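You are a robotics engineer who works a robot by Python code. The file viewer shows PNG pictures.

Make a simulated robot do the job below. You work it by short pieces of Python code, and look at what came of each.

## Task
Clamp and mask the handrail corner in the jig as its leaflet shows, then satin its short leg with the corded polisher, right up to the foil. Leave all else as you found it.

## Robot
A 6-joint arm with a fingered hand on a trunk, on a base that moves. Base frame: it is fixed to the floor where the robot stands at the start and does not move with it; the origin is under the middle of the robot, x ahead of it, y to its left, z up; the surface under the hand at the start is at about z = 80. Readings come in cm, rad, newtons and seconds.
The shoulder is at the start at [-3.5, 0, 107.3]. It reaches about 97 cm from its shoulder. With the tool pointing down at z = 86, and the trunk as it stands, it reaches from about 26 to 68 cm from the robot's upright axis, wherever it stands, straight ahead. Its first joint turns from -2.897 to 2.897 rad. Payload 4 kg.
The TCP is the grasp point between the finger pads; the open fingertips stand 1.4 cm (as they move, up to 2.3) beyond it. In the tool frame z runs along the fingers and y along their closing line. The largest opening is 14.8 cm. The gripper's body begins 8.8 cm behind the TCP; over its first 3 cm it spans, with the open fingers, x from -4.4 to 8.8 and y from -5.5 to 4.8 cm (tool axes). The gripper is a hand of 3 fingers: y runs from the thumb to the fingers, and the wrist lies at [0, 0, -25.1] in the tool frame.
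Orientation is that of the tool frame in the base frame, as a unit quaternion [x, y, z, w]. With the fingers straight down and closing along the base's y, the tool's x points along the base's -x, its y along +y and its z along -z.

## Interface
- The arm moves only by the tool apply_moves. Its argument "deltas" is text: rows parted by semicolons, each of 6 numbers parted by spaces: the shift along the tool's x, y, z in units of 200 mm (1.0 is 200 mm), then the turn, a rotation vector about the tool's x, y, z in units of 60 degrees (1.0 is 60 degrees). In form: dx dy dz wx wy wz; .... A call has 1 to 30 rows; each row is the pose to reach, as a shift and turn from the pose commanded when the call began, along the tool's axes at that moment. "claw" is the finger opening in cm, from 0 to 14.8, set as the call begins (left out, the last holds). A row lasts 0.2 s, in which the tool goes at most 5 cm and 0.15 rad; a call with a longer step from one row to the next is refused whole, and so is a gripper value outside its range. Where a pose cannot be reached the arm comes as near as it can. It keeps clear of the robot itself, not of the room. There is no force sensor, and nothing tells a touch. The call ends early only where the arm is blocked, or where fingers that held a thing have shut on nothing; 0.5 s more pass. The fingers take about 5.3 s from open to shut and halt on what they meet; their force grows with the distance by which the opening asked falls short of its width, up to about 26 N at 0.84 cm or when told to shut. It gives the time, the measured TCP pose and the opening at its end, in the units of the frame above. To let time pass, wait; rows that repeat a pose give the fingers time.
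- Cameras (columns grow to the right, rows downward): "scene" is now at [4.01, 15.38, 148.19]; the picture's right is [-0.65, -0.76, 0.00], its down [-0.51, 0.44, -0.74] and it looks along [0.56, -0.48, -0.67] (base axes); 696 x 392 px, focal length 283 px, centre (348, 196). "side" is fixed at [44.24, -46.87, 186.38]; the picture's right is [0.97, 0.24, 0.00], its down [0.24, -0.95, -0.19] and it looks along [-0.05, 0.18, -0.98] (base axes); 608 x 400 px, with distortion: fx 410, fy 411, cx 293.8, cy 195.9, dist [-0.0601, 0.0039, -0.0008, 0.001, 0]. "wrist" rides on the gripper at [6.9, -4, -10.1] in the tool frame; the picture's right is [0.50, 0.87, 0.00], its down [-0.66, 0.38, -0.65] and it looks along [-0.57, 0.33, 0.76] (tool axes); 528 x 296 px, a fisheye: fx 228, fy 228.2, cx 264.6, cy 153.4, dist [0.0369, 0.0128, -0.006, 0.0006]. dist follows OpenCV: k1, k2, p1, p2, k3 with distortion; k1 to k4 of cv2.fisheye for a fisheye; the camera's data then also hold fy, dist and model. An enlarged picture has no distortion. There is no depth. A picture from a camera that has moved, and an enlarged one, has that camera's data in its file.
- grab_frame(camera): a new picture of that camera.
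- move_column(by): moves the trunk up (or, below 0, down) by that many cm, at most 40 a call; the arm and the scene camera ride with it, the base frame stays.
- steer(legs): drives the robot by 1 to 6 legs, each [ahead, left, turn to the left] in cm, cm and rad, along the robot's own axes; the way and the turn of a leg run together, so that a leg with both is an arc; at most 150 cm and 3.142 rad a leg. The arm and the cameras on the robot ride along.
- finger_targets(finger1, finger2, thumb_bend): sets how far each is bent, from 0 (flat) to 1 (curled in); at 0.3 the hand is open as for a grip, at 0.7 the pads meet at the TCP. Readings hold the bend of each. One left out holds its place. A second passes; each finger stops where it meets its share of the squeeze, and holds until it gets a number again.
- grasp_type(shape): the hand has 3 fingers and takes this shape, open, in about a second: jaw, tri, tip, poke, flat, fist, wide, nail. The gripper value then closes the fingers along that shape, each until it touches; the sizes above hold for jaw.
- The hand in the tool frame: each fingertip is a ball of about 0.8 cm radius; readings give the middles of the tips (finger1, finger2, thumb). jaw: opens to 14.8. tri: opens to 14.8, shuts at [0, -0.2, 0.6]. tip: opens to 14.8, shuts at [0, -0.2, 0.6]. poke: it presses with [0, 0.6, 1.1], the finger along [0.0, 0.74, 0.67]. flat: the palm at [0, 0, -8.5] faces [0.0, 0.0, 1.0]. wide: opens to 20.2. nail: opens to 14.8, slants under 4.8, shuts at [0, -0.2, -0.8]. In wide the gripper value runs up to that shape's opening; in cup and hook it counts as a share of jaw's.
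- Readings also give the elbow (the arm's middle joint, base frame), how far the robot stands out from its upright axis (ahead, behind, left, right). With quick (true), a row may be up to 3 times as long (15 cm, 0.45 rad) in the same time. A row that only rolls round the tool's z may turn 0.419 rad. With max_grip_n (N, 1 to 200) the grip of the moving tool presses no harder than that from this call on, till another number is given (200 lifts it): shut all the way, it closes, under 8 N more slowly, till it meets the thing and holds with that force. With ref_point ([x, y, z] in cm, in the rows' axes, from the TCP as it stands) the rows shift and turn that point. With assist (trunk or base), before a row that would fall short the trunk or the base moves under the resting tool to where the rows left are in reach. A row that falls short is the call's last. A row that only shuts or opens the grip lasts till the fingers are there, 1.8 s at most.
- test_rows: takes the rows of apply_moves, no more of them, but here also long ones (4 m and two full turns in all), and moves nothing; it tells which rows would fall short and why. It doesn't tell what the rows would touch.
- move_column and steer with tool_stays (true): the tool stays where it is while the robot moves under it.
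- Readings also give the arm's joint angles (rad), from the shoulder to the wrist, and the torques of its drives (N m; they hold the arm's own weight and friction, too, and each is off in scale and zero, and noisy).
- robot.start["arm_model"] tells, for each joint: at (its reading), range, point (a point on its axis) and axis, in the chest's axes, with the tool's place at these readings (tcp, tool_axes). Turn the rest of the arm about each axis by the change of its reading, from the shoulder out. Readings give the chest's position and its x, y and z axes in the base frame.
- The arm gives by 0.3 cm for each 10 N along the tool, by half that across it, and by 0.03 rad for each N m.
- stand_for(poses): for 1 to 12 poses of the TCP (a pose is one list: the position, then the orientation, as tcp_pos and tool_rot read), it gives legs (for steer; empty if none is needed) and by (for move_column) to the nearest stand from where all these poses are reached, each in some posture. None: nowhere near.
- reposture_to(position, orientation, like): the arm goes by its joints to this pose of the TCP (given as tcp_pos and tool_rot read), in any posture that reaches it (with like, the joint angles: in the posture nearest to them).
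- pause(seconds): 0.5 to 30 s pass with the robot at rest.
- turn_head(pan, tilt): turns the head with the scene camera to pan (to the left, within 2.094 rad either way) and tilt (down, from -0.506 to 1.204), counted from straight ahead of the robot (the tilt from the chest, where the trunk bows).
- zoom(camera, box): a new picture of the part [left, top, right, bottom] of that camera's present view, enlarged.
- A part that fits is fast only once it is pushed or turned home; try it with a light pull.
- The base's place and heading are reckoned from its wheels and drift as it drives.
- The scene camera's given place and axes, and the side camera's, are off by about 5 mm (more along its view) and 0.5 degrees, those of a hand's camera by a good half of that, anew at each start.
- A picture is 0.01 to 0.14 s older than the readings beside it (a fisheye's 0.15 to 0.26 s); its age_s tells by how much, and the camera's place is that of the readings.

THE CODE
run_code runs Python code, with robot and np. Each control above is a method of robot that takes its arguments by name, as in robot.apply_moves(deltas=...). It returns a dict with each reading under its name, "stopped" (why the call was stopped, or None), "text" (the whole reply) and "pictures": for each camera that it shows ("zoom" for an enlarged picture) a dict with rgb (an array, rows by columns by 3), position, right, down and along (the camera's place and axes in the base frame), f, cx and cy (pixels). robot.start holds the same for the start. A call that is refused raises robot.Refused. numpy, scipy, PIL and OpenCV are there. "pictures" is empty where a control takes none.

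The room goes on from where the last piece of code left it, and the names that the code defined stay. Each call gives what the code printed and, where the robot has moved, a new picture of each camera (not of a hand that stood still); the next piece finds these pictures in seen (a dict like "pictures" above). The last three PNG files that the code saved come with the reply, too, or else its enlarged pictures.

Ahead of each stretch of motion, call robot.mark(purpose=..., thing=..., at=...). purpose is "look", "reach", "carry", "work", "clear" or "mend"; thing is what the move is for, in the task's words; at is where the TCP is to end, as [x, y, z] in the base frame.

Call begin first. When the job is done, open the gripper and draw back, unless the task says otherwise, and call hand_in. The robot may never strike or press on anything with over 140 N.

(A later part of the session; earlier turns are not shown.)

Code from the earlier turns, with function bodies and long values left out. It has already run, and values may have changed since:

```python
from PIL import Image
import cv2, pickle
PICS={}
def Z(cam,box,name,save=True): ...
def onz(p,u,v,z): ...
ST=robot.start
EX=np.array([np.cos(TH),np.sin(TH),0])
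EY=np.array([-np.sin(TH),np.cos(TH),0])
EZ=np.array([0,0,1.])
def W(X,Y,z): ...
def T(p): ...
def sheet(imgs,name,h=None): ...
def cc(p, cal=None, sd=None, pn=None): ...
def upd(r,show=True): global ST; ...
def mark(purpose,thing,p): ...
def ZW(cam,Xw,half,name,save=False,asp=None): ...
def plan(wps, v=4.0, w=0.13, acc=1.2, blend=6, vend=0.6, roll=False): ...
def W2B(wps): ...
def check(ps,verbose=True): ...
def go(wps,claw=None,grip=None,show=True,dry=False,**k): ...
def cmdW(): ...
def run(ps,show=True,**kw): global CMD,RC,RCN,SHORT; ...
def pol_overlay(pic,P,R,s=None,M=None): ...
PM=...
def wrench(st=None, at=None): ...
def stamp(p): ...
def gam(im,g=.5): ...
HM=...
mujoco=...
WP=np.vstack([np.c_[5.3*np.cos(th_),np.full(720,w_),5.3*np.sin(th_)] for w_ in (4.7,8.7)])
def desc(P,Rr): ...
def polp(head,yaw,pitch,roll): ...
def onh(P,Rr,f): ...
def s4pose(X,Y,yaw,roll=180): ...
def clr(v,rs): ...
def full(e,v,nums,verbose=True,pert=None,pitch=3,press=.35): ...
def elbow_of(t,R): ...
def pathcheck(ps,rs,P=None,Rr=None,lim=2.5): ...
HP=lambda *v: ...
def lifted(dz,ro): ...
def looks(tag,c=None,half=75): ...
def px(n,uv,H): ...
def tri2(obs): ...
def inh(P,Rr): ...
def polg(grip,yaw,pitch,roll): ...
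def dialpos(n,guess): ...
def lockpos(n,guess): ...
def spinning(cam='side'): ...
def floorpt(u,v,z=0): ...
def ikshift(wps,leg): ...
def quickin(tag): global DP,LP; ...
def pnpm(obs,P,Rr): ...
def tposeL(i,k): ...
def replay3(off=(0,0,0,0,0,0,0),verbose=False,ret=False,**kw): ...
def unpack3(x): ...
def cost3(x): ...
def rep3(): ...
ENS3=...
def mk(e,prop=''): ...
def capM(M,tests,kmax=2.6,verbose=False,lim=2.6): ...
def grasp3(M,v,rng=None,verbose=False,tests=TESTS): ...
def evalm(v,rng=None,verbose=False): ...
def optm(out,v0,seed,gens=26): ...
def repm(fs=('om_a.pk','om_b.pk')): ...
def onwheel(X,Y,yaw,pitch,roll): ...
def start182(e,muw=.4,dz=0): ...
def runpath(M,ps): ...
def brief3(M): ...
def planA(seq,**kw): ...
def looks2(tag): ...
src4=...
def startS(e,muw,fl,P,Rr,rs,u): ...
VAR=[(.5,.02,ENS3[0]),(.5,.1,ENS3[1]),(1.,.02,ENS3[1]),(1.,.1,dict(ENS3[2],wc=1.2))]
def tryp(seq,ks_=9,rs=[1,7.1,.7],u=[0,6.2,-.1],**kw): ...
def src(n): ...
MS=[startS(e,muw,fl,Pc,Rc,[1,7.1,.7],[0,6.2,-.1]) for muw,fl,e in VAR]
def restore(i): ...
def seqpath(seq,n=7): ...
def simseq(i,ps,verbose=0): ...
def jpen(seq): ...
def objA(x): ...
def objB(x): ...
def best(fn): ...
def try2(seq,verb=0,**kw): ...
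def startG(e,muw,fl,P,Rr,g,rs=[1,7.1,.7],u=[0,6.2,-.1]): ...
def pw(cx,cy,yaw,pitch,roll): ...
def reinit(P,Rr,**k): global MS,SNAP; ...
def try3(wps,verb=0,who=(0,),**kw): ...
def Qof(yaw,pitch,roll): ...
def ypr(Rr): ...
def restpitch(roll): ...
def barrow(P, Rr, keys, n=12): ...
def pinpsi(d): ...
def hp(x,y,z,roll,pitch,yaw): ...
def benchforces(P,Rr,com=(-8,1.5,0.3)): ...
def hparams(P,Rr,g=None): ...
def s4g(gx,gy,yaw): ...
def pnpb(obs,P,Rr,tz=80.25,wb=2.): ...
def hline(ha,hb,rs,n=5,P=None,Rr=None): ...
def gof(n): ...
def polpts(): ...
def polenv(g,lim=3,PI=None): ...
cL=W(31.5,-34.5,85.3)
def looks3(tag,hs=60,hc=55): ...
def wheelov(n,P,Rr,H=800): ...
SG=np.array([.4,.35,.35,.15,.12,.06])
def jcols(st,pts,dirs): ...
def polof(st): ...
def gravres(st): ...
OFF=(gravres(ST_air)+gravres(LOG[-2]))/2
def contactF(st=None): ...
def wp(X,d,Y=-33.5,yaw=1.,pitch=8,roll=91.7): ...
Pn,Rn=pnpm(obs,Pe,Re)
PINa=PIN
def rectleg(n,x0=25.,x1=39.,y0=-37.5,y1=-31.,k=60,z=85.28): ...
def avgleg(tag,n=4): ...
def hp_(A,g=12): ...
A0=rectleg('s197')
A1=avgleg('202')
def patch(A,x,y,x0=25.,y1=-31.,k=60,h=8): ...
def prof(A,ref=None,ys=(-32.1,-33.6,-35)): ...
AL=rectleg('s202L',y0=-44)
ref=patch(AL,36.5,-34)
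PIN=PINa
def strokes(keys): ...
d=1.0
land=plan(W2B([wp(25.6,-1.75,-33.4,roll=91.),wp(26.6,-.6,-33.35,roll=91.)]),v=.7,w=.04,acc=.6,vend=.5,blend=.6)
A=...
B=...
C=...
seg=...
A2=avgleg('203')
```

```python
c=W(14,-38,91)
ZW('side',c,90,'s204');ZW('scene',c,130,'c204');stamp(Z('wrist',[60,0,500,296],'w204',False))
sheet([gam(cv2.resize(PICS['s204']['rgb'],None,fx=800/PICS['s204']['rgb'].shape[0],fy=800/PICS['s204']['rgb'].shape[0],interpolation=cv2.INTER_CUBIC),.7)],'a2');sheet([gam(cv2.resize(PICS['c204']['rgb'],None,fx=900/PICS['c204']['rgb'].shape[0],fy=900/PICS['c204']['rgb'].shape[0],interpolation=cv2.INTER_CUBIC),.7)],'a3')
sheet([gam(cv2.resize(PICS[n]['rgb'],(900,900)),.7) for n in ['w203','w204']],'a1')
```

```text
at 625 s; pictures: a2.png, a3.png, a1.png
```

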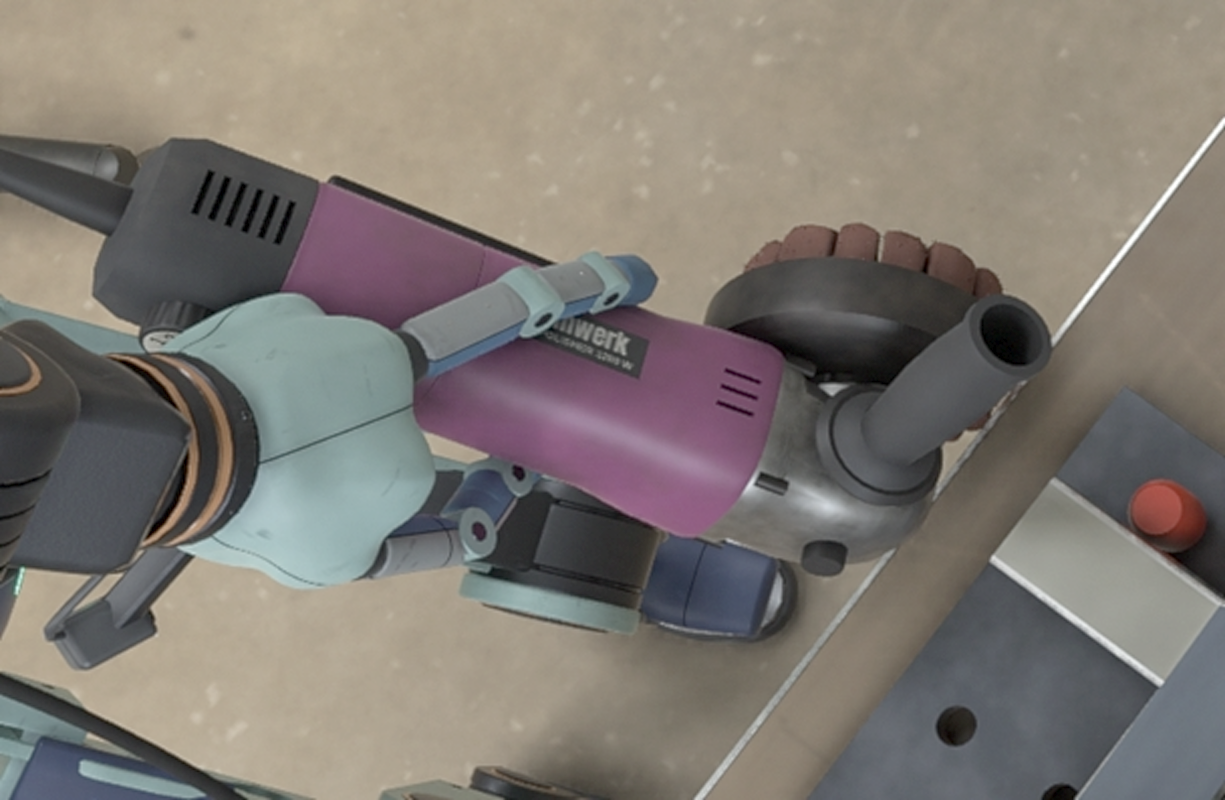

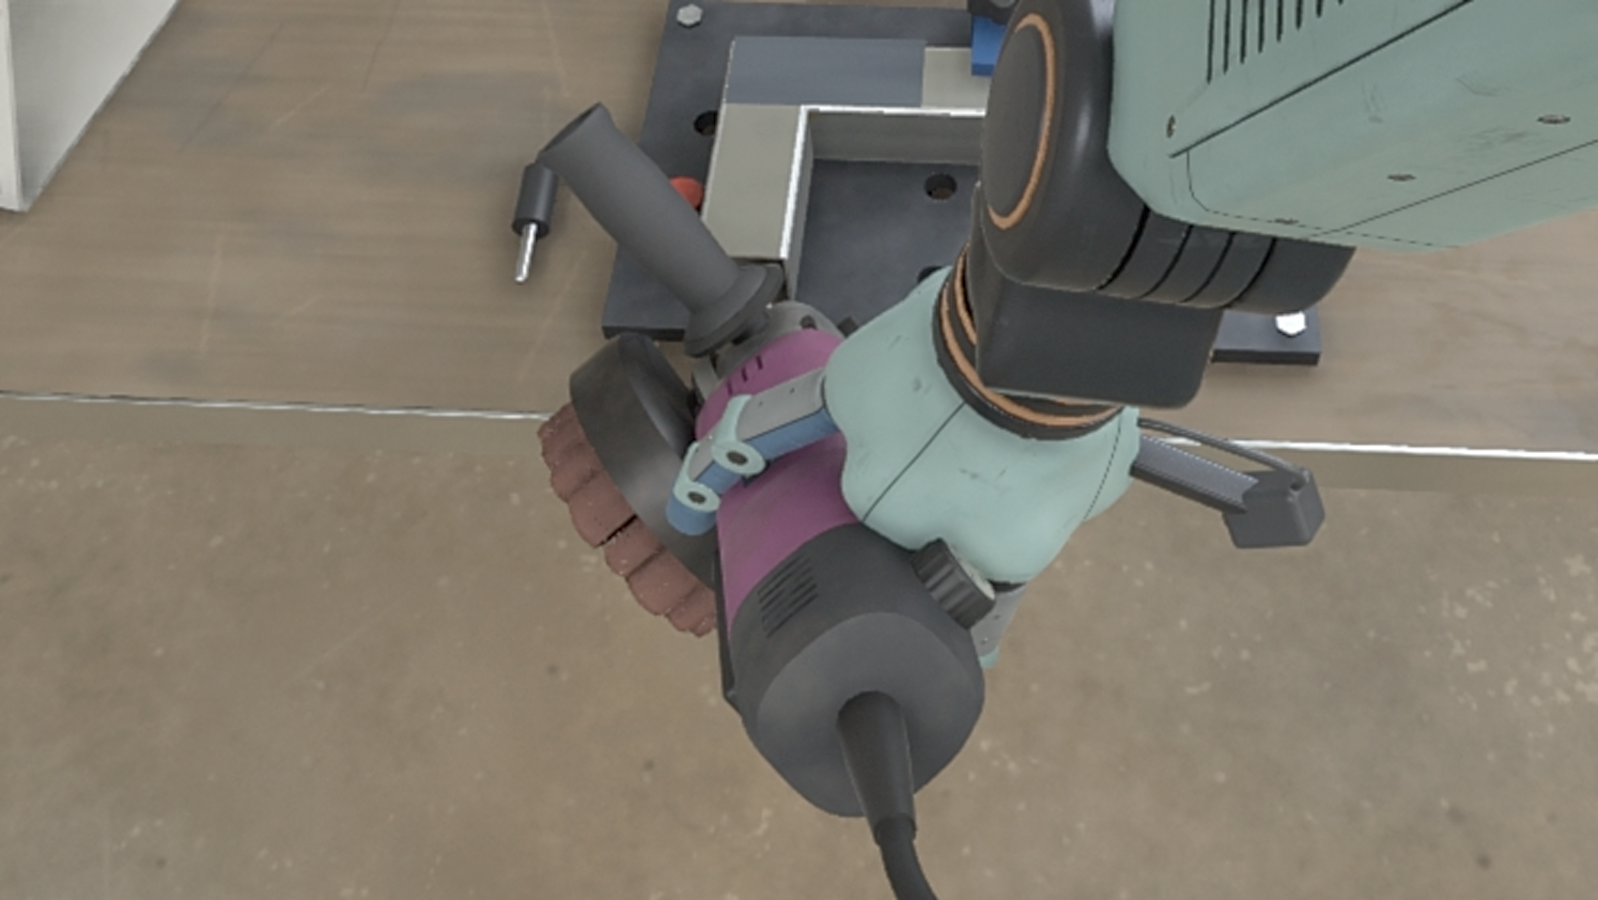

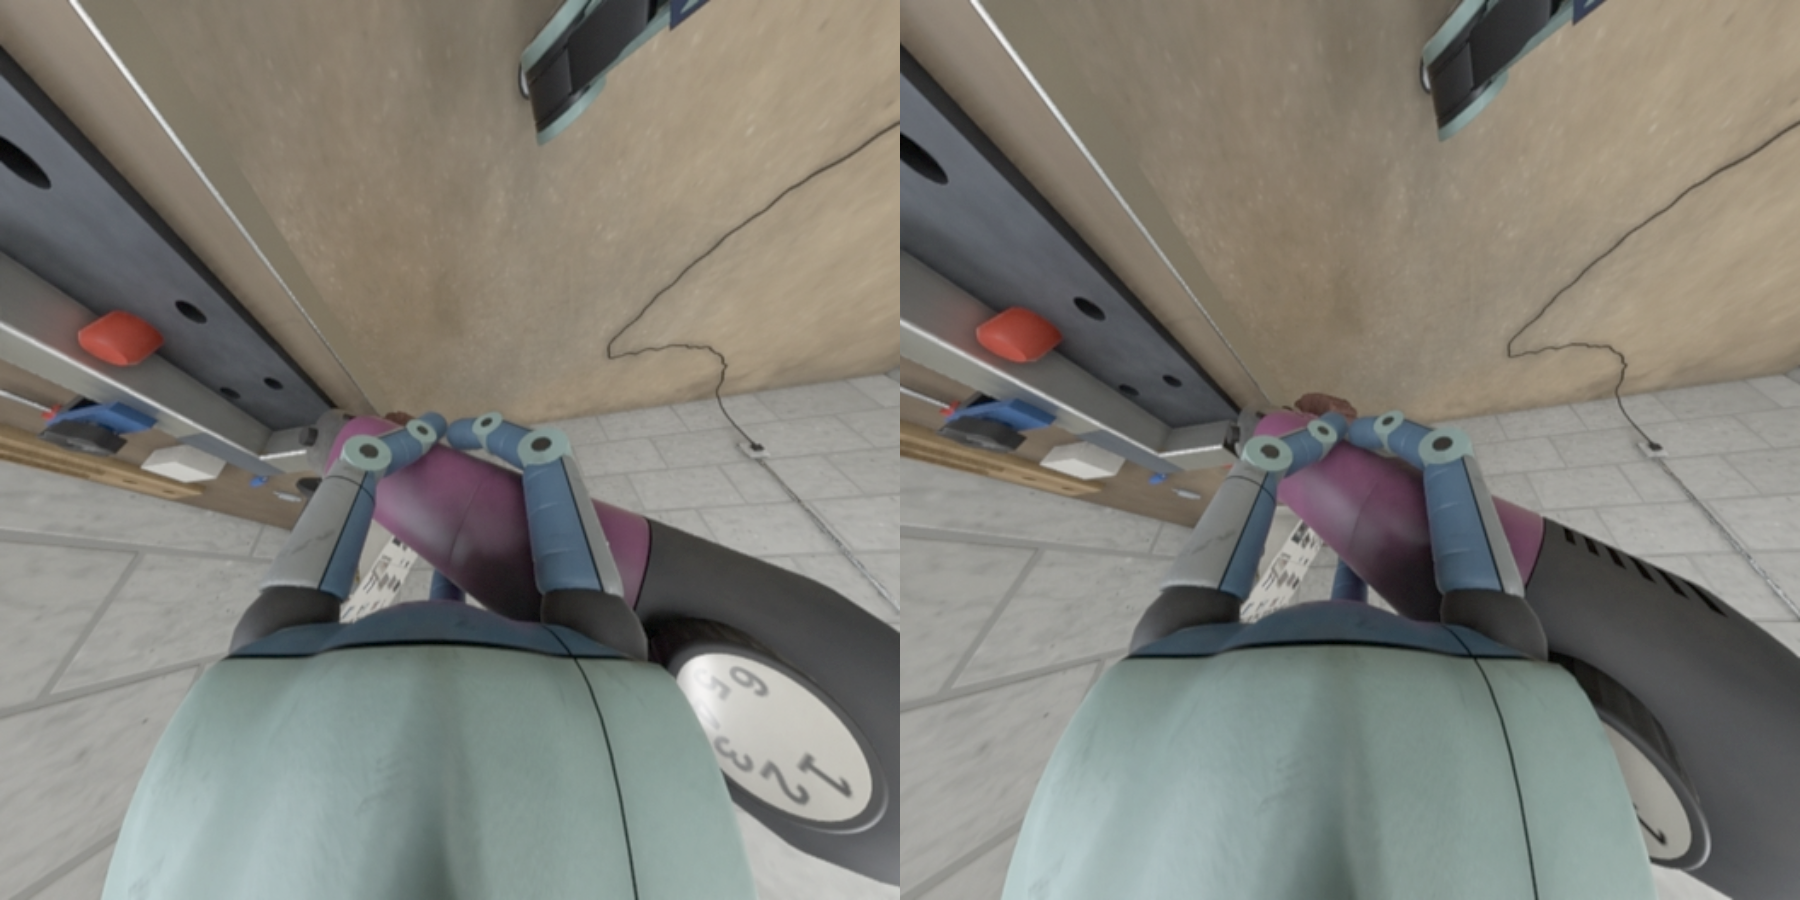

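```python
r=robot.grab_frame(camera='wrist');print(r.keys());print(r['text'][:1500])
Pe,Re=polp((19,-34,87),15,38,125)
obs=[('s204','htop',(1012,332),800),('s204','LfB',(648,338),800),('s204','LfS',(641,379),800),('s204','v2f',(757,398),800),('s204','v2r',(720,386),800),('s204','v1f',(761,382),800),('s204','v3r',(716,403),800),('s204','r6a',(211,171),800),('s204','r6b',(195,212),800),('s204','r1a',(293,202),800),('s204','r1b',(277,243),800),('s204','lock',(823,562),800),('c204','v2f',(749,364),900),('c204','v2r',(744,378),900),('c204','htop',(572,133),900),('c204','dial',(968,569),900)]
Pn,Rn=pnpm(obs,Pe,Re);print(desc(Pn,Rn),hparams(Pn,Rn),ypr(Rn));inh(Pn,Rn)
A=Pn+WP@Rn.T;At=np.array([T(a) for a in A]);print('lowest',At[At[:,2].argmin()],'front',At[At[:,0].argmax()]);dd=np.hypot(np.maximum(21-At[:,0],0),np.maximum(At[:,2]-80,0));print('edge dist',dd.min(),At[dd.argmin()])
sheet([gam(pol_overlay('s204',Pn,Rn,800,HM+PM),.8)],'a2');sheet([gam(pol_overlay('c204',Pn,Rn,900,HM+PM),.8)],'a3');sheet([gam(pol_overlay('w204',Pn,Rn,900,HM+PM),.8)],'a1')
print([T(onz(cc('s204'),*px('s204',uv,800),80)).round(2) for uv in [(1225,120),(1060,335),(890,553),(697,798)]])
```

```text
dict_keys(['stopped', 'text', 'taken', 'pictures'])
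taken
res [0.24 0.09 0.08 0.   0.04 0.02 0.08 0.01 0.08 0.03 0.05 0.29 0.28 0.14 0.29 0.07]
head [ 19.2 -36.5  85.7] grip [ 10.7 -38.9  93. ] tail [  1.4 -41.6 100.9] yaw 16.2 roll 121.0 [141.9 -44.  134.1 -12.3  -3.1   2. ] [ 16.194  39.198 120.976]
alpha 141.9 psi -44.0 at -12.3 dep 2.0 tips [[-11.5, -0.4, -3.9], [-9.3, 3.2, 2.0], [-10.0, -0.9, -3.9]]
lowest [ 15.713 -31.781  77.404] front [ 21.073 -30.445  82.474]
edge dist 0.6107316122994064 [ 20.487 -32.054  80.331]
[array([ 20.33, -15.9 ,  80.  ]), array([ 20.43, -27.  ,  80.  ]), array([ 20.43, -37.97,  80.  ]), array([ 20.37, -49.95,  80.  ])]
at 625 s; pictures: a2.png, a3.png, a1.png
```

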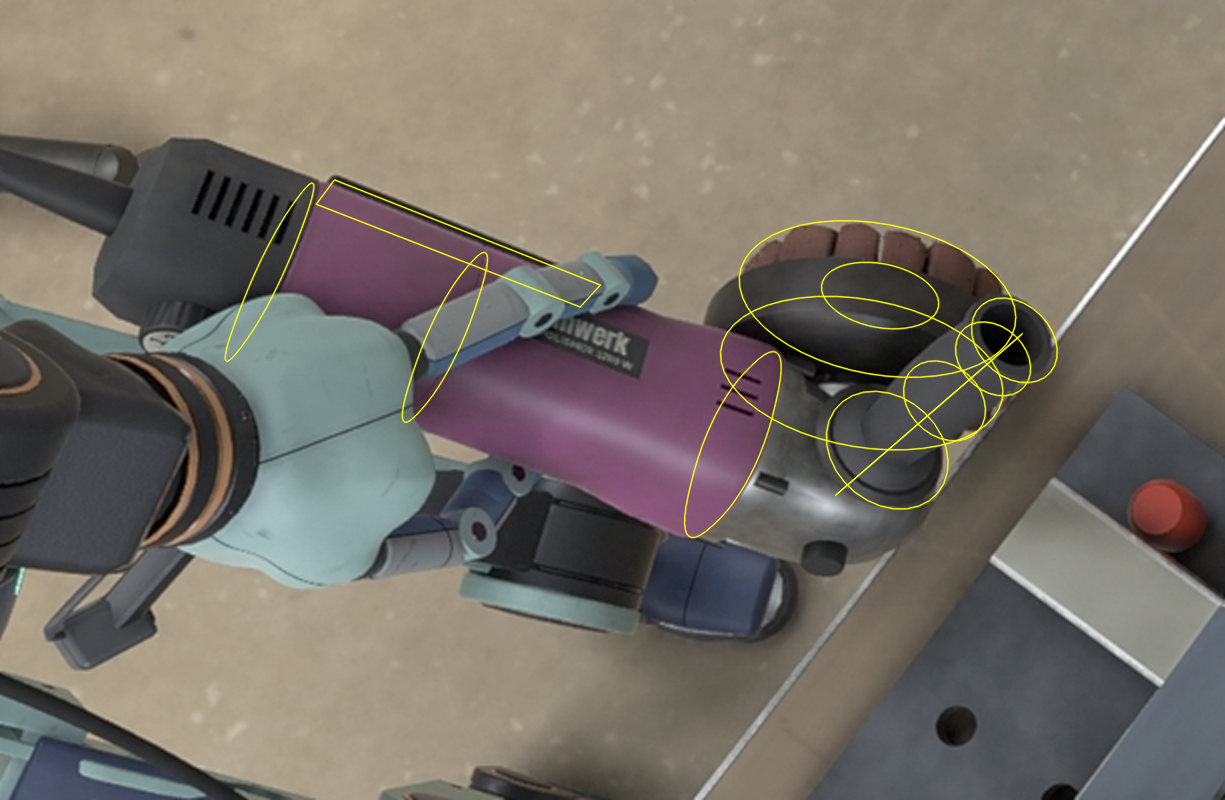

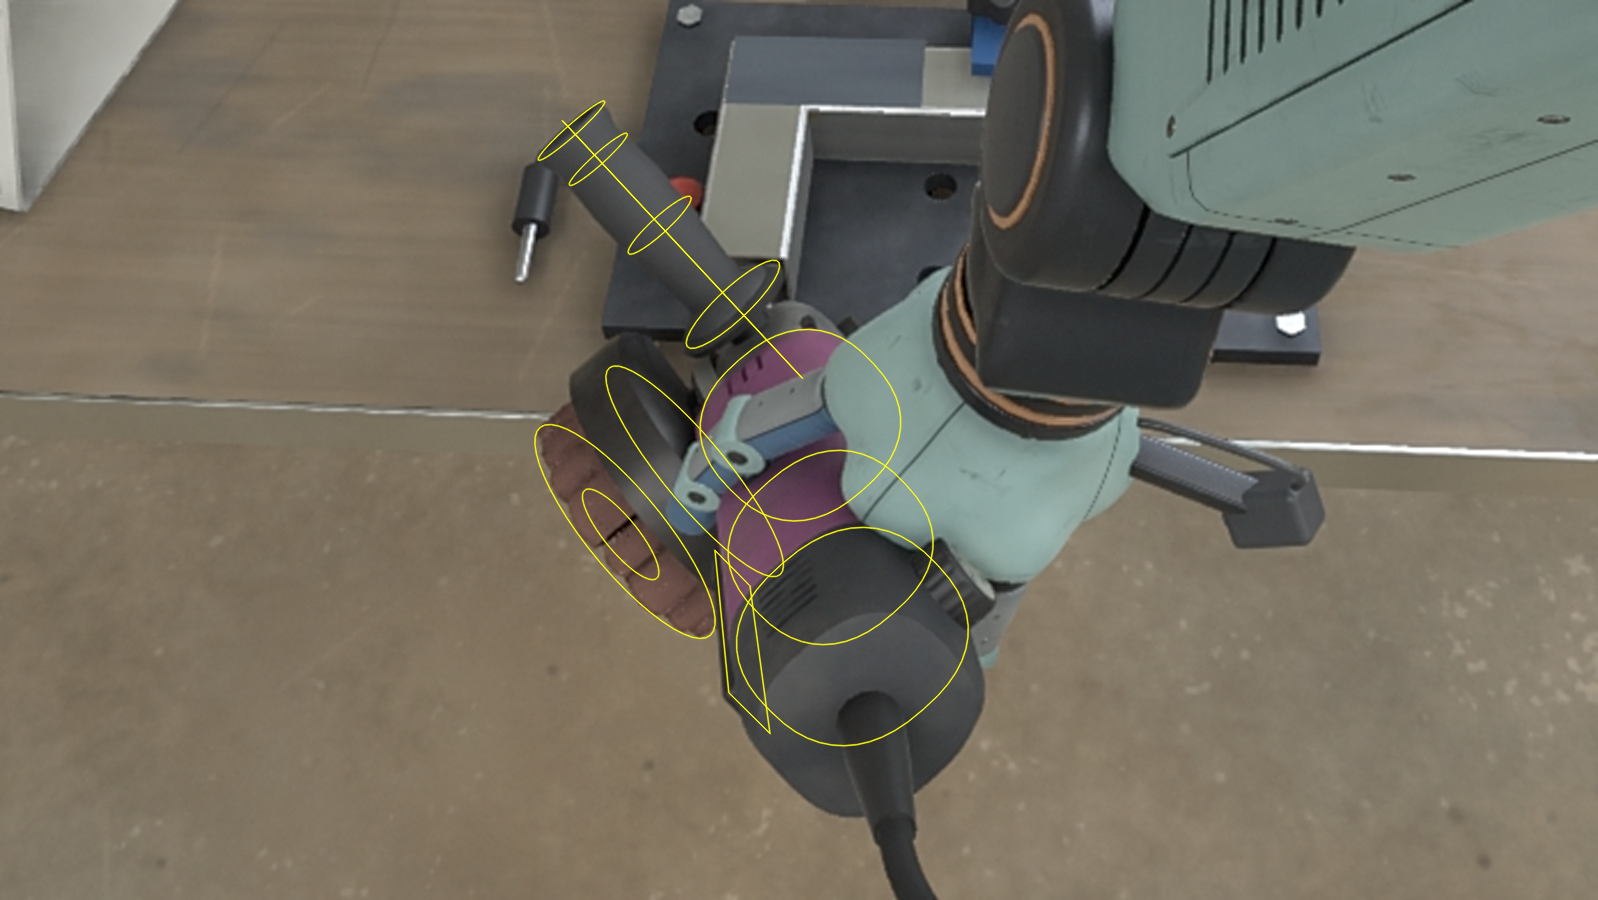

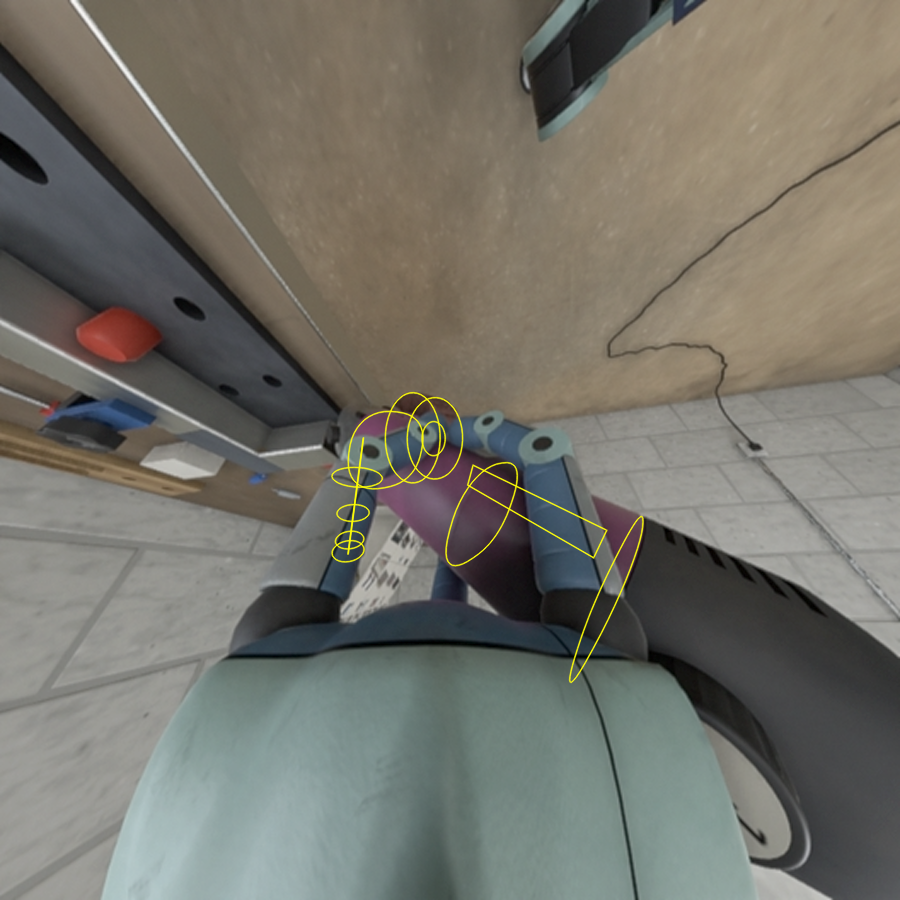

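```python
r=robot.pause(seconds=.5);upd(r)
Pc,Rc=Pn,Rn;PIN=inh(Pc,Rc);print(wrench(),hparams(Pc,Rc))
ce=W(20.4,-32.3,80);A_=jcols(ST,[ce]*3,[EX,EY,EZ])/SG[:,None];d_=(gravres(ST)-OFF)/SG;x=np.linalg.lstsq(A_,d_,rcond=None)[0];print('edge force',x.round(1),np.sqrt(np.diag(np.linalg.inv(A_.T@A_))).round(1),(A_@x-d_).round(1),d_.round(1))
stamp(Z('wrist',[60,0,500,296],'w205',False));print(abs(cv2.GaussianBlur(PICS['w205']['rgb'].astype(float)-PICS['w204']['rgb'],(0,0),2)).max())
M=MS[0]
for i in range(M.m.ngeom): print(M.m.geom(i).name,M.m.geom(i).type,(M.m.geom_size[i]*100).round(2),(M.m.geom_pos[i]*100).round(2),M.m.geom_friction[i].round(2))
print(M.m.body_mass[M.pb],M.m.body_ipos[M.pb]*100)
```

```text
t 625.8 stopped None | TCP(table) [ 10.045 -41.44   90.83 ] head 139.4 z-axis [ 0.042  0.288 -0.957] meas-cmd [ 0.043 -0.128  0.031] rot err [ 0.005  0.005 -0.01 ] w 0.26
  tips [[0.88, 0.48, 0.1], [-5.4, 4.05, 1.0], [0.02, -0.68, 0.87]] bend [0.71, 0.37, 0.7]
  q [-0.229, 0.047, 0.0, 2.412, 0.534, 0.37, -2.337] tq [2.0, -19.65, -1.48, -10.72, 1.11, -1.75, 0.17] chest [-43.35, -54.2, 107.75] base [-36.53, -54.23, -0.02]
alpha 142.7 psi -44.3 at -12.6 dep 2.1 tips [[-11.8, -0.2, -4.0], [-9.9, 3.6, 1.9], [-10.2, -0.7, -3.9]]
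(array([ -3.6,   0.6, -17.8]), array([-145.,   45.,   26.])) [142.7 -44.3 133.3 -12.6  -3.    2.1]
edge force [-3.6 -0.1  4.1] [0.5 0.7 1. ] [-1.  -0.1 -0.2 -0.4  0.   0.7] [ 4.3  3.4 -1.   0.5 -7.4  4.3]
22.92497978817918
bench [0] [200. 200.  10.] [ 0.  0. 80.] [0.4 0.  0. ]
palm [7] [3.67 4.8  4.36] [  0.     0.   -11.63] [0.15 0.   0.  ]
wrist [3] [2.8 4.5 0. ] [  0.    0.  -20.5] [0.15 0.   0.  ]
cam [2] [1.6 0.  0. ] [  7.5   -4.35 -10.9 ] [0.15 0.   0.  ]
p0 [3] [1.21 2.84 0.  ] [0.   0.   2.84] [0.15 0.   0.  ]
m0 [3] [1.08 1.72 0.  ] [0.   0.   1.72] [0.15 0.   0.  ]
d0 [3] [0.78 1.2  0.  ] [0.  0.  1.2] [0.15 0.   0.  ]
p1 [3] [1.21 2.84 0.  ] [0.   0.   2.84] [0.15 0.   0.  ]
m1 [3] [1.08 1.72 0.  ] [0.   0.   1.72] [0.15 0.   0.  ]
d1 [3] [0.78 1.2  0.  ] [0.  0.  1.2] [0.15 0.   0.  ]
p2 [3] [1.21 2.84 0.  ] [0.   0.   2.84] [0.15 0.   0.  ]
m2 [3] [1.08 1.72 0.  ] [0.   0.   1.72] [0.15 0.   0.  ]
d2 [3] [0.78 1.2  0.  ] [0.  0.  1.2] [0.15 0.   0.  ]
barrel [3] [2.93 8.9  0.  ] [-13.9   0.    0. ] [0.6 0.  0. ]
neck [3] [3.1  0.25 0.  ] [-4.75  0.    0.  ] [0.6 0.  0. ]
head [2] [3.7 0.  0. ] [-0.5  0.   0. ] [0.6 0.  0. ]
tail [2] [3.25 0.   0.  ] [-23.5   0.    0. ] [0.6 0.  0. ]
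handle [3] [1.6 4.9 0. ] [-0.4 -0.5  7.9] [0.6 0.  0. ]
wheel [5] [5.3 2.  0. ] [0.  6.7 0. ] [0.5 0.  0. ]
paddle [6] [4.72 0.6  0.9 ] [-15.28   3.3    0.  ] [0.6 0.  0. ]
2.385708460754332 [-7.966  1.2    0.4  ]
at 626 s; pictures: scene, wrist, side, 1635_zoom.png
```

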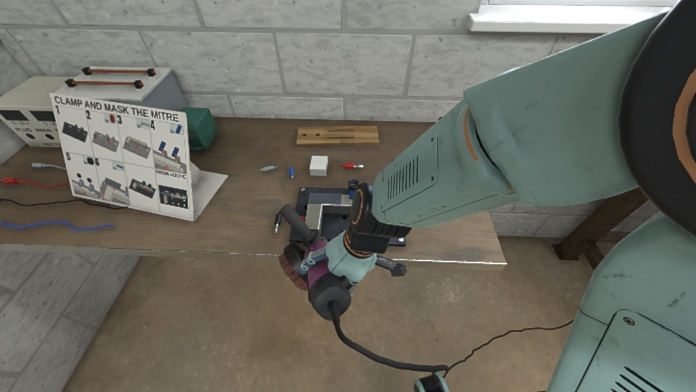

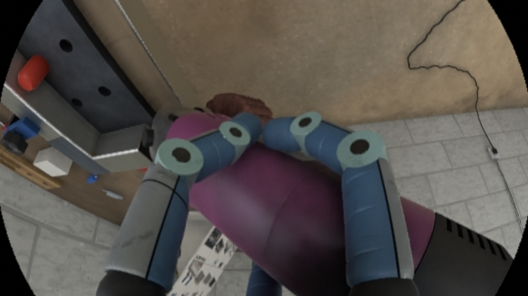

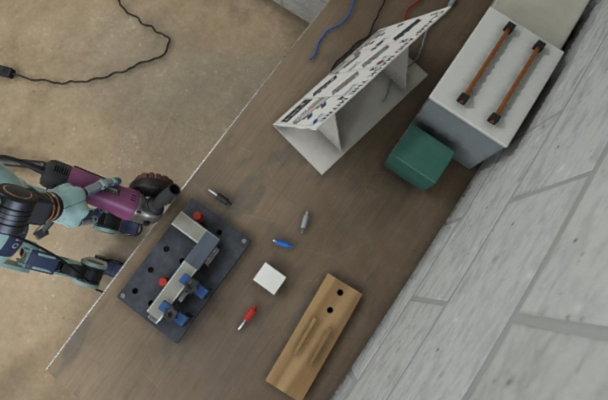

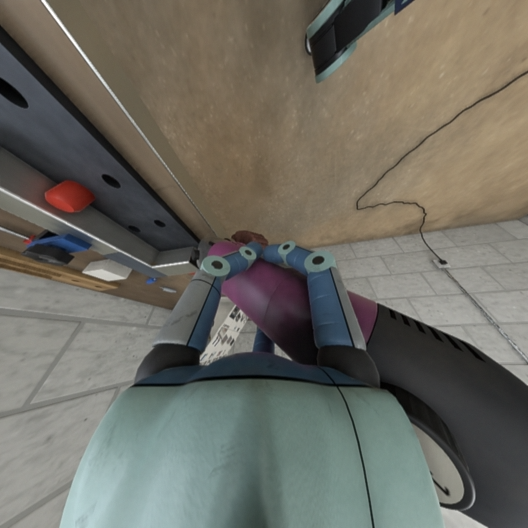

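```python
g1=cv2.cvtColor(PICS['w204']['rgb'],cv2.COLOR_RGB2GRAY);g2=cv2.cvtColor(PICS['w205']['rgb'],cv2.COLOR_RGB2GRAY)
pts=np.float32([[400,315],[445,335],[478,355],[440,485],[378,303],[240,236],[72,197],[360,207]]).reshape(-1,1,2)
p2,_,_=cv2.calcOpticalFlowPyrLK(g1,g2,pts,None,winSize=(25,25));print((p2-pts).reshape(-1,2).round(2).tolist())
M=M4(fl=.05,**VAR[1][2]);mujoco.mj_saveLastXML('/tmp/m4.xml',M.m);X=open('/tmp/m4.xml').read()
import re
print(re.sub(r'(vertex|face)="[^"]{200,}"',r'\1="..."',X))
import linecache
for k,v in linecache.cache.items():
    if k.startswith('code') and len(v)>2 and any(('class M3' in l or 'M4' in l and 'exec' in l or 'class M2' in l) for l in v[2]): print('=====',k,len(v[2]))
```

```text
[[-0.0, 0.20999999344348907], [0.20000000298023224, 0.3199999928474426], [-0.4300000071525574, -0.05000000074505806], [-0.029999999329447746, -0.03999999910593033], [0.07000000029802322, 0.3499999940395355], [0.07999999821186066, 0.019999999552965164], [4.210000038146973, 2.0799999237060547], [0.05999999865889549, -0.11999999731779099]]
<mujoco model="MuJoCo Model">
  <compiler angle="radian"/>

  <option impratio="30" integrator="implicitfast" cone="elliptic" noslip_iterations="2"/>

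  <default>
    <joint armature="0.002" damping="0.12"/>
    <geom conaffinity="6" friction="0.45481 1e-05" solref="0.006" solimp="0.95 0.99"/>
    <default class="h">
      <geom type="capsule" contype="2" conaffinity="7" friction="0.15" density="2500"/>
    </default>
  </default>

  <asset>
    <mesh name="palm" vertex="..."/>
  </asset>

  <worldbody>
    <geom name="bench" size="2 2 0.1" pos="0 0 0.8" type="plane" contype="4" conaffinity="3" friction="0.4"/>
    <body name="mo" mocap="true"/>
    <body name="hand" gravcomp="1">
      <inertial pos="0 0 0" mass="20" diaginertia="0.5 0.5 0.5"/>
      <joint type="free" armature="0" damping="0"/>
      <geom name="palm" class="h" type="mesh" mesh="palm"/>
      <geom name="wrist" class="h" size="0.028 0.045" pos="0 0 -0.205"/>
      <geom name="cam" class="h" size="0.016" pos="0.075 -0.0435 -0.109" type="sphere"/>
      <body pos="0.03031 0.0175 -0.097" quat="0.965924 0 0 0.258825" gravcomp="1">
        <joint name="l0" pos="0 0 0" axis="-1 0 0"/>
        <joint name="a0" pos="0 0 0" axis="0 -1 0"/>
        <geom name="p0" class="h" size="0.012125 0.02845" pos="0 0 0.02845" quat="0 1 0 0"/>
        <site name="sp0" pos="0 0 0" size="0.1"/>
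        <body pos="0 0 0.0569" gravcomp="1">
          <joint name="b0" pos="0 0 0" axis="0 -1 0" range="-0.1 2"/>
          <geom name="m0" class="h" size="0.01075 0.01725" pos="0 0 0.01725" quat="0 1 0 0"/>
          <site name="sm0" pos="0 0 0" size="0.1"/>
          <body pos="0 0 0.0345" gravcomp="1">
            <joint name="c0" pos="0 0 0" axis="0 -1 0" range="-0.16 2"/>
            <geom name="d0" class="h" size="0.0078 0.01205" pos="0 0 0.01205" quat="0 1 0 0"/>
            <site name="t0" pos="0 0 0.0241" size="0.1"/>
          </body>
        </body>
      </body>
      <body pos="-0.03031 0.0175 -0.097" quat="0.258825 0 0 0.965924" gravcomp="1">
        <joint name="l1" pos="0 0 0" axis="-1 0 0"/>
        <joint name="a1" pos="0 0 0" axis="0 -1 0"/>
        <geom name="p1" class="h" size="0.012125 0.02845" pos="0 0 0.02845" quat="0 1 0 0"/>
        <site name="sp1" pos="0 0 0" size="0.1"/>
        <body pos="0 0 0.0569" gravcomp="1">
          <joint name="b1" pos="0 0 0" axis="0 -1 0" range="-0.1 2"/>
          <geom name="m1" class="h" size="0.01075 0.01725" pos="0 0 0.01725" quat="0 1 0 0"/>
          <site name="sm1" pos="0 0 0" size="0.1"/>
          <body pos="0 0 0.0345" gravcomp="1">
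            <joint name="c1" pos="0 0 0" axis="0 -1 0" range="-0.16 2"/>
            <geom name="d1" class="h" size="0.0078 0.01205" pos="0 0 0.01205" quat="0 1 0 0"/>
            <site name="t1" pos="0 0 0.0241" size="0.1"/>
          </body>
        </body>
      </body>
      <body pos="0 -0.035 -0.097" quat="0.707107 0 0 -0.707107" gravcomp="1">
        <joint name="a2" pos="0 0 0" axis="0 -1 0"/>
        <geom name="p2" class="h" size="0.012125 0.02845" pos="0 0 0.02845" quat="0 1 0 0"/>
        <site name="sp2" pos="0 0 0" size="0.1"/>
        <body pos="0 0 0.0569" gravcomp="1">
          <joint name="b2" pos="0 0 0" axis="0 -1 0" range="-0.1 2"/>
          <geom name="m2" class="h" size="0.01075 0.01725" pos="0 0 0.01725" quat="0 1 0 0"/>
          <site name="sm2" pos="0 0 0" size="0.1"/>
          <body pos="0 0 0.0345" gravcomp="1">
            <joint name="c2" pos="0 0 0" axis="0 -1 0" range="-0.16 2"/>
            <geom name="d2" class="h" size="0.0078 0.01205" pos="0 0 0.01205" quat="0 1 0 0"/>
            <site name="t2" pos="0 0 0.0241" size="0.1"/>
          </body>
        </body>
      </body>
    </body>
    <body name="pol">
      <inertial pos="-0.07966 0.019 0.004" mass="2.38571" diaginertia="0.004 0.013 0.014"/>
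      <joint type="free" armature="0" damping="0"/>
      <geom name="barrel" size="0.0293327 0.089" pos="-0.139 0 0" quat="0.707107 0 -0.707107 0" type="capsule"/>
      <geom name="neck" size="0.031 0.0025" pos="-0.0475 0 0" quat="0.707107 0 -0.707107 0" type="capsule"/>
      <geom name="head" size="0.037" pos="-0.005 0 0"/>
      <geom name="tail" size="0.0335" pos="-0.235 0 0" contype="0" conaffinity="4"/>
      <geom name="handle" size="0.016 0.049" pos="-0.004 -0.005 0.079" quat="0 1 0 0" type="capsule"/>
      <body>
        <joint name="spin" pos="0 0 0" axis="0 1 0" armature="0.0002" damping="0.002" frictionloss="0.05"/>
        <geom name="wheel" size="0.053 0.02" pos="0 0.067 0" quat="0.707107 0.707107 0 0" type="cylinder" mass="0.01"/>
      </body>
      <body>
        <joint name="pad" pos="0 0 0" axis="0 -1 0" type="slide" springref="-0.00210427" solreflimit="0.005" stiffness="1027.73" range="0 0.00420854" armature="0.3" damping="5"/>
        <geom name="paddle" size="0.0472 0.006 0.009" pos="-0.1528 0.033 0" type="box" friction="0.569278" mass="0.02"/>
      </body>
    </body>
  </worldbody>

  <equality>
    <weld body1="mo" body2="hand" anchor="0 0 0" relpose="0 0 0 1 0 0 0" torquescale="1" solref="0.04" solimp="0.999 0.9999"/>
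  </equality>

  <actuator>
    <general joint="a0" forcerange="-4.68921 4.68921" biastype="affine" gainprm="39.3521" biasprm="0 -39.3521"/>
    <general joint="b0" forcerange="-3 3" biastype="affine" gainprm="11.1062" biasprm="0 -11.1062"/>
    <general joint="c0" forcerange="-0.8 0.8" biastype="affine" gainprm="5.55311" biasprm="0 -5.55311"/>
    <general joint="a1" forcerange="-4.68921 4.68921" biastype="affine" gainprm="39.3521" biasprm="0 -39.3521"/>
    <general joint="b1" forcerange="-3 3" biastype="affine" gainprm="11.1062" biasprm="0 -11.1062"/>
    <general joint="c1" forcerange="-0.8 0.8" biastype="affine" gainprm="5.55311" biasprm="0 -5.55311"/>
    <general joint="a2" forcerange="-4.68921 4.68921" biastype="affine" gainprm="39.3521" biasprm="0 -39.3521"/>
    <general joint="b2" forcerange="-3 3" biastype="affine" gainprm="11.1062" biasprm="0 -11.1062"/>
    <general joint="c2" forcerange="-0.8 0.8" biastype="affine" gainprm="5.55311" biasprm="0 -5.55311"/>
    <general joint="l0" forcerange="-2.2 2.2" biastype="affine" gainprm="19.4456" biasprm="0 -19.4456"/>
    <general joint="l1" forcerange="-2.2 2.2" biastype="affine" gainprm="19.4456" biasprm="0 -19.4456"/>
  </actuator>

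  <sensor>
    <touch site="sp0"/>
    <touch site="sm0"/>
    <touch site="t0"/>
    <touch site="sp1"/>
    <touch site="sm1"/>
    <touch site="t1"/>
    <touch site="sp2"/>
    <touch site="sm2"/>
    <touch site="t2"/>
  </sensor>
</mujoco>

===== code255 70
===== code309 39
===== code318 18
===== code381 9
at 626 s; pictures: none, as the robot has not moved
```

```python
def big(n,H=800,g=.6): im=PICS[n]['rgb'];return gam(cv2.resize(im,None,fx=H/im.shape[0],fy=H/im.shape[0],interpolation=cv2.INTER_CUBIC),g)
ZW('scene',Pc+Rc@[-17,0,2],52,'c205');ZW('side',Pc+Rc@[-15,0,2],45,'s205');stamp(Z('wrist',[140,90,420,296],'w205b',False))
sheet([big('c205',850,.55)],'a1');sheet([big('s205',850,.55)],'a2');sheet([big('w205b',900,.55)],'a3')
```

```text
at 626 s; pictures: a1.png, a2.png, a3.png
```

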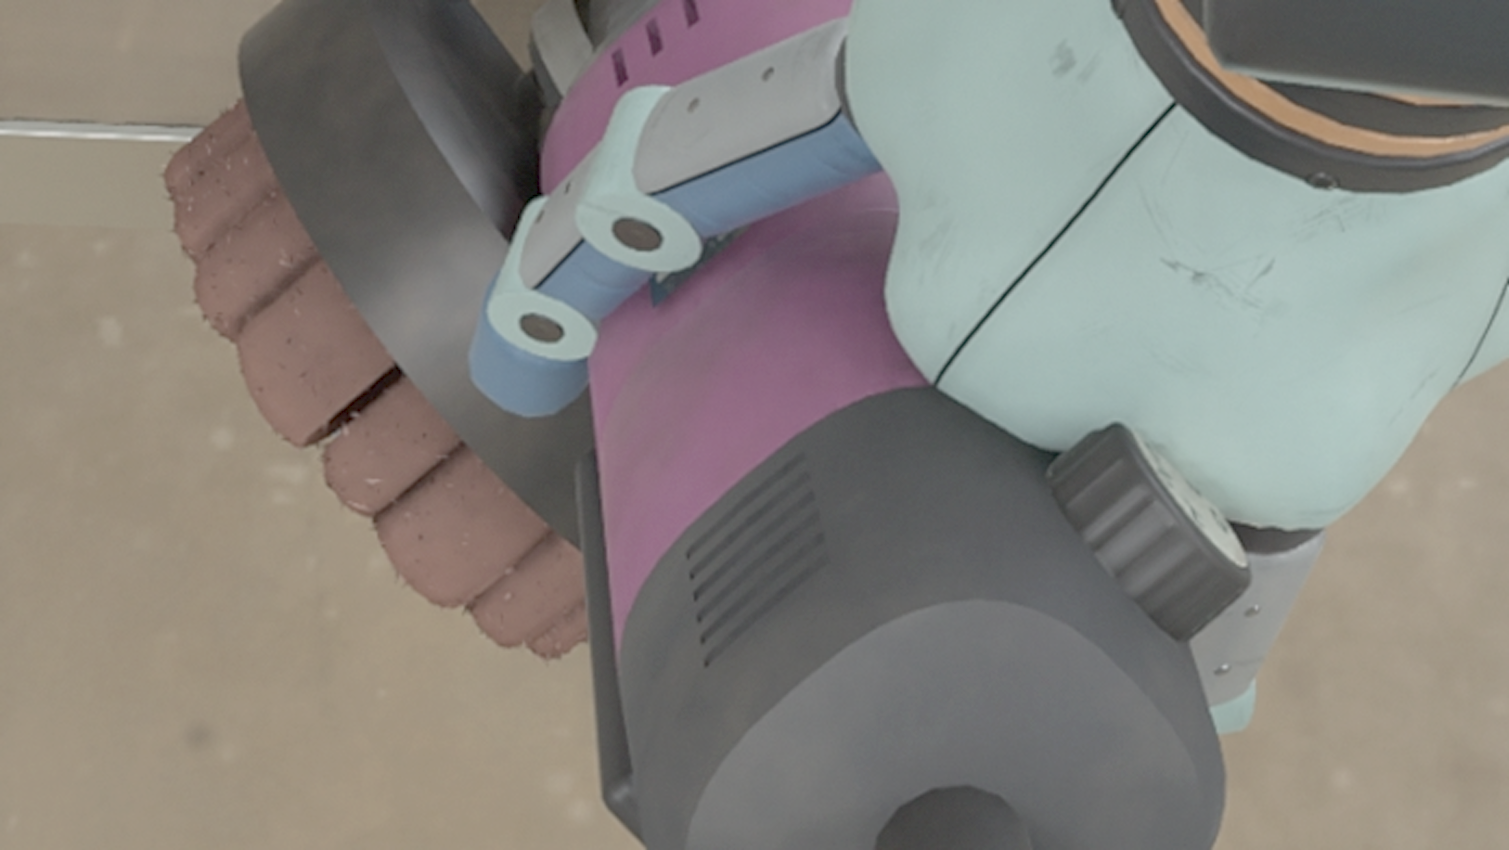

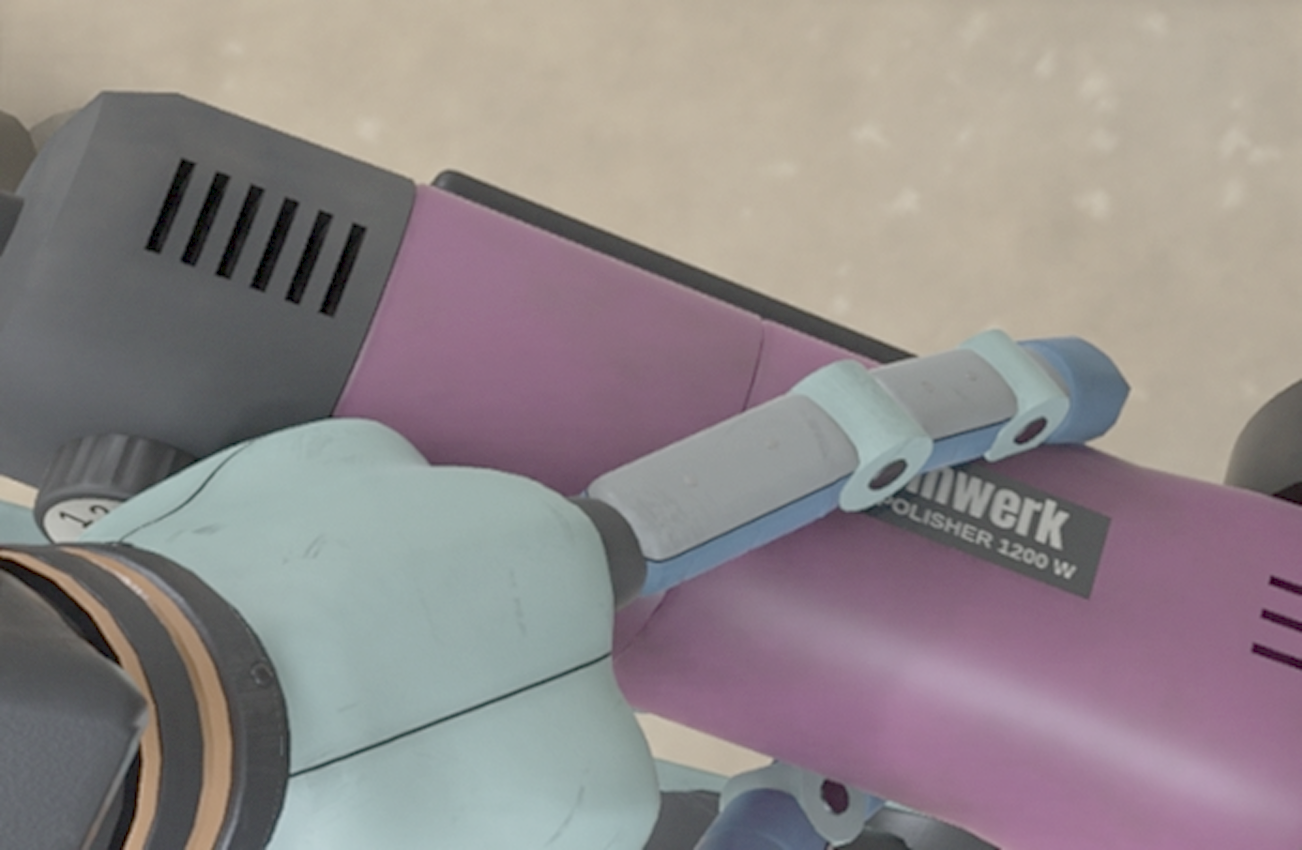

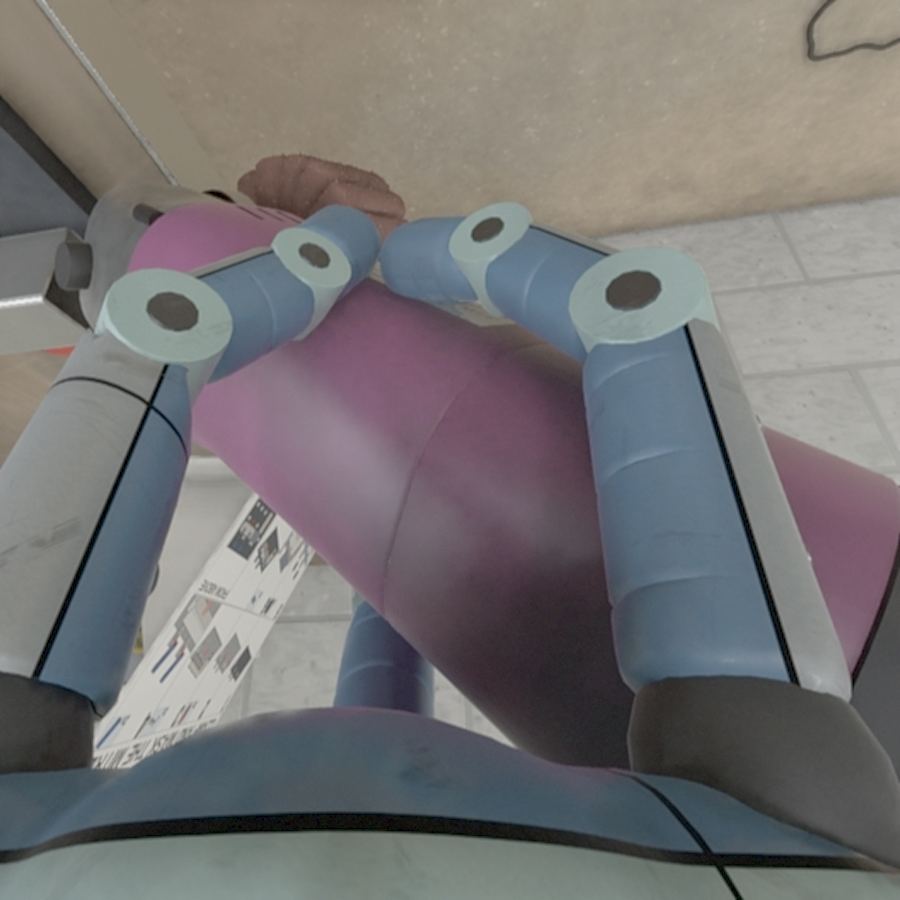

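```python
i0=src4.index('<geom name="bench"');print(src4[i0-100:i0+400]);i0=src4.index('<geom name="tail"');print(src4[i0-400:i0+300])
print(src4[:700])
print([ {k:round(float(v),2) for k,v in e.items()} for e in ENS3])
print(T(Rc[:,1]))
```

```text
on=".15"/></default></default>
        <asset><mesh name="palm" vertex="{f(V)}"/></asset><worldbody><geom name="bench" type="plane" size="2 2 .1" pos="0 0 .8" contype="4" conaffinity="3" friction=".4"/>{prop}
        <body name="mo" mocap="true"/><body name="hand" gravcomp="1"><freejoint/><inertial pos="0 0 0" mass="20" diaginertia=".5 .5 .5"/><geom class="h" name="palm" type="mesh" mesh="palm"/><geom class="h" name="wrist" fromto="0 0 -.16 0 0 -.25" size=".028"/><geom class="h" name="cam" type=
016"/>{fg}</body>
        <body name="pol"><freejoint/><inertial pos="{f((-p['Mo']/p['Wt'],p['wc'],.4))}" mass="{p['Wt']/9.81-.02}" diaginertia=".004 .013 .014"/>
        <geom name="barrel" type="capsule" fromto="-.228 0 0 -.05 0 0" size="{p['rb']/100}"/><geom name="neck" type="capsule" fromto="-.05 0 0 -.045 0 0" size=".031"/><geom name="head" type="sphere" pos="-.005 0 0" size=".037"/>
        <geom name="tail" type="sphere" pos="-.235 0 0" size=".0335" contype="0" conaffinity="4"/>
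        <body><joint name="spin" axis="0 1 0" damping=".002" armature=".0002" frictionloss="{p.get('fl',.02)}"/><geom name="wheel" type="cylinder" fromto="0 .047 0 0 .087 0" size=".053" mass=".01"/></body><geo
class M4:
    def __init__(s,prop='',**kw):
        p=s.p=dict(DEF3,**kw);s.share=np.array([p['sf'],p['sf'],p['st']]);V=[]
        for i in range(3):
            for th in np.linspace(0,2*np.pi,12,endpoint=False):
                for z in (-8.7,-11.3): V.append(DIG[i]*3.3+[1.5*np.cos(th),1.5*np.sin(th),z])
        V+=[[2.7*np.cos(th),2.7*np.sin(th),-15.3] for th in np.linspace(0,2*np.pi,12,endpoint=False)]
        f=lambda v:' '.join('%.5f'%(x/100) for x in np.ravel(v));fg='';act='';sen='';k=p['ks'];t2=p['t2']
        for i in range(3):
            az=np.arctan2(DIG[i][1],DIG[i][0]);lat='' if i==2 else f'<joint name="l{i}" axis="-1 0 0"/>'
            fg+=f'''<body pos="{f(DIG[i]*PV[0]+[0,0,
[{'mu': 0.39, 'mup': 0.5, 'wc': 1.2, 'ka': 48.27, 'kb': 12.43, 'kl': 20.14, 't1': 4.75, 't2': 3.0, 'st': 22.39, 'sf': 16.15, 'rb': 2.93, 'trav': 0.4, 'fp': 7.0, 'fr': 1.25, 'Mo': 188.0}, {'mu': 0.45, 'mup': 0.57, 'wc': 1.9, 'ka': 39.35, 'kb': 11.11, 'kl': 19.45, 't1': 4.69, 't2': 3.0, 'st': 21.57, 'sf': 14.83, 'rb': 2.93, 'trav': 0.42, 'fp': 6.49, 'fr': 1.25, 'Mo': 188.0}, {'mu': 0.48, 'mup': 0.48, 'wc': 0.6, 'ka': 50.86, 'kb': 8.55, 'kl': 16.55, 't1': 3.54, 't2': 2.69, 'st': 15.13, 'sf': 10.07, 'rb': 2.84, 'trav': 0.64, 'fp': 8.33, 'fr': 1.25, 'Mo': 185.07}]
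[-0.551  0.733 -0.399]
at 626 s; pictures: none, as the robot has not moved
```

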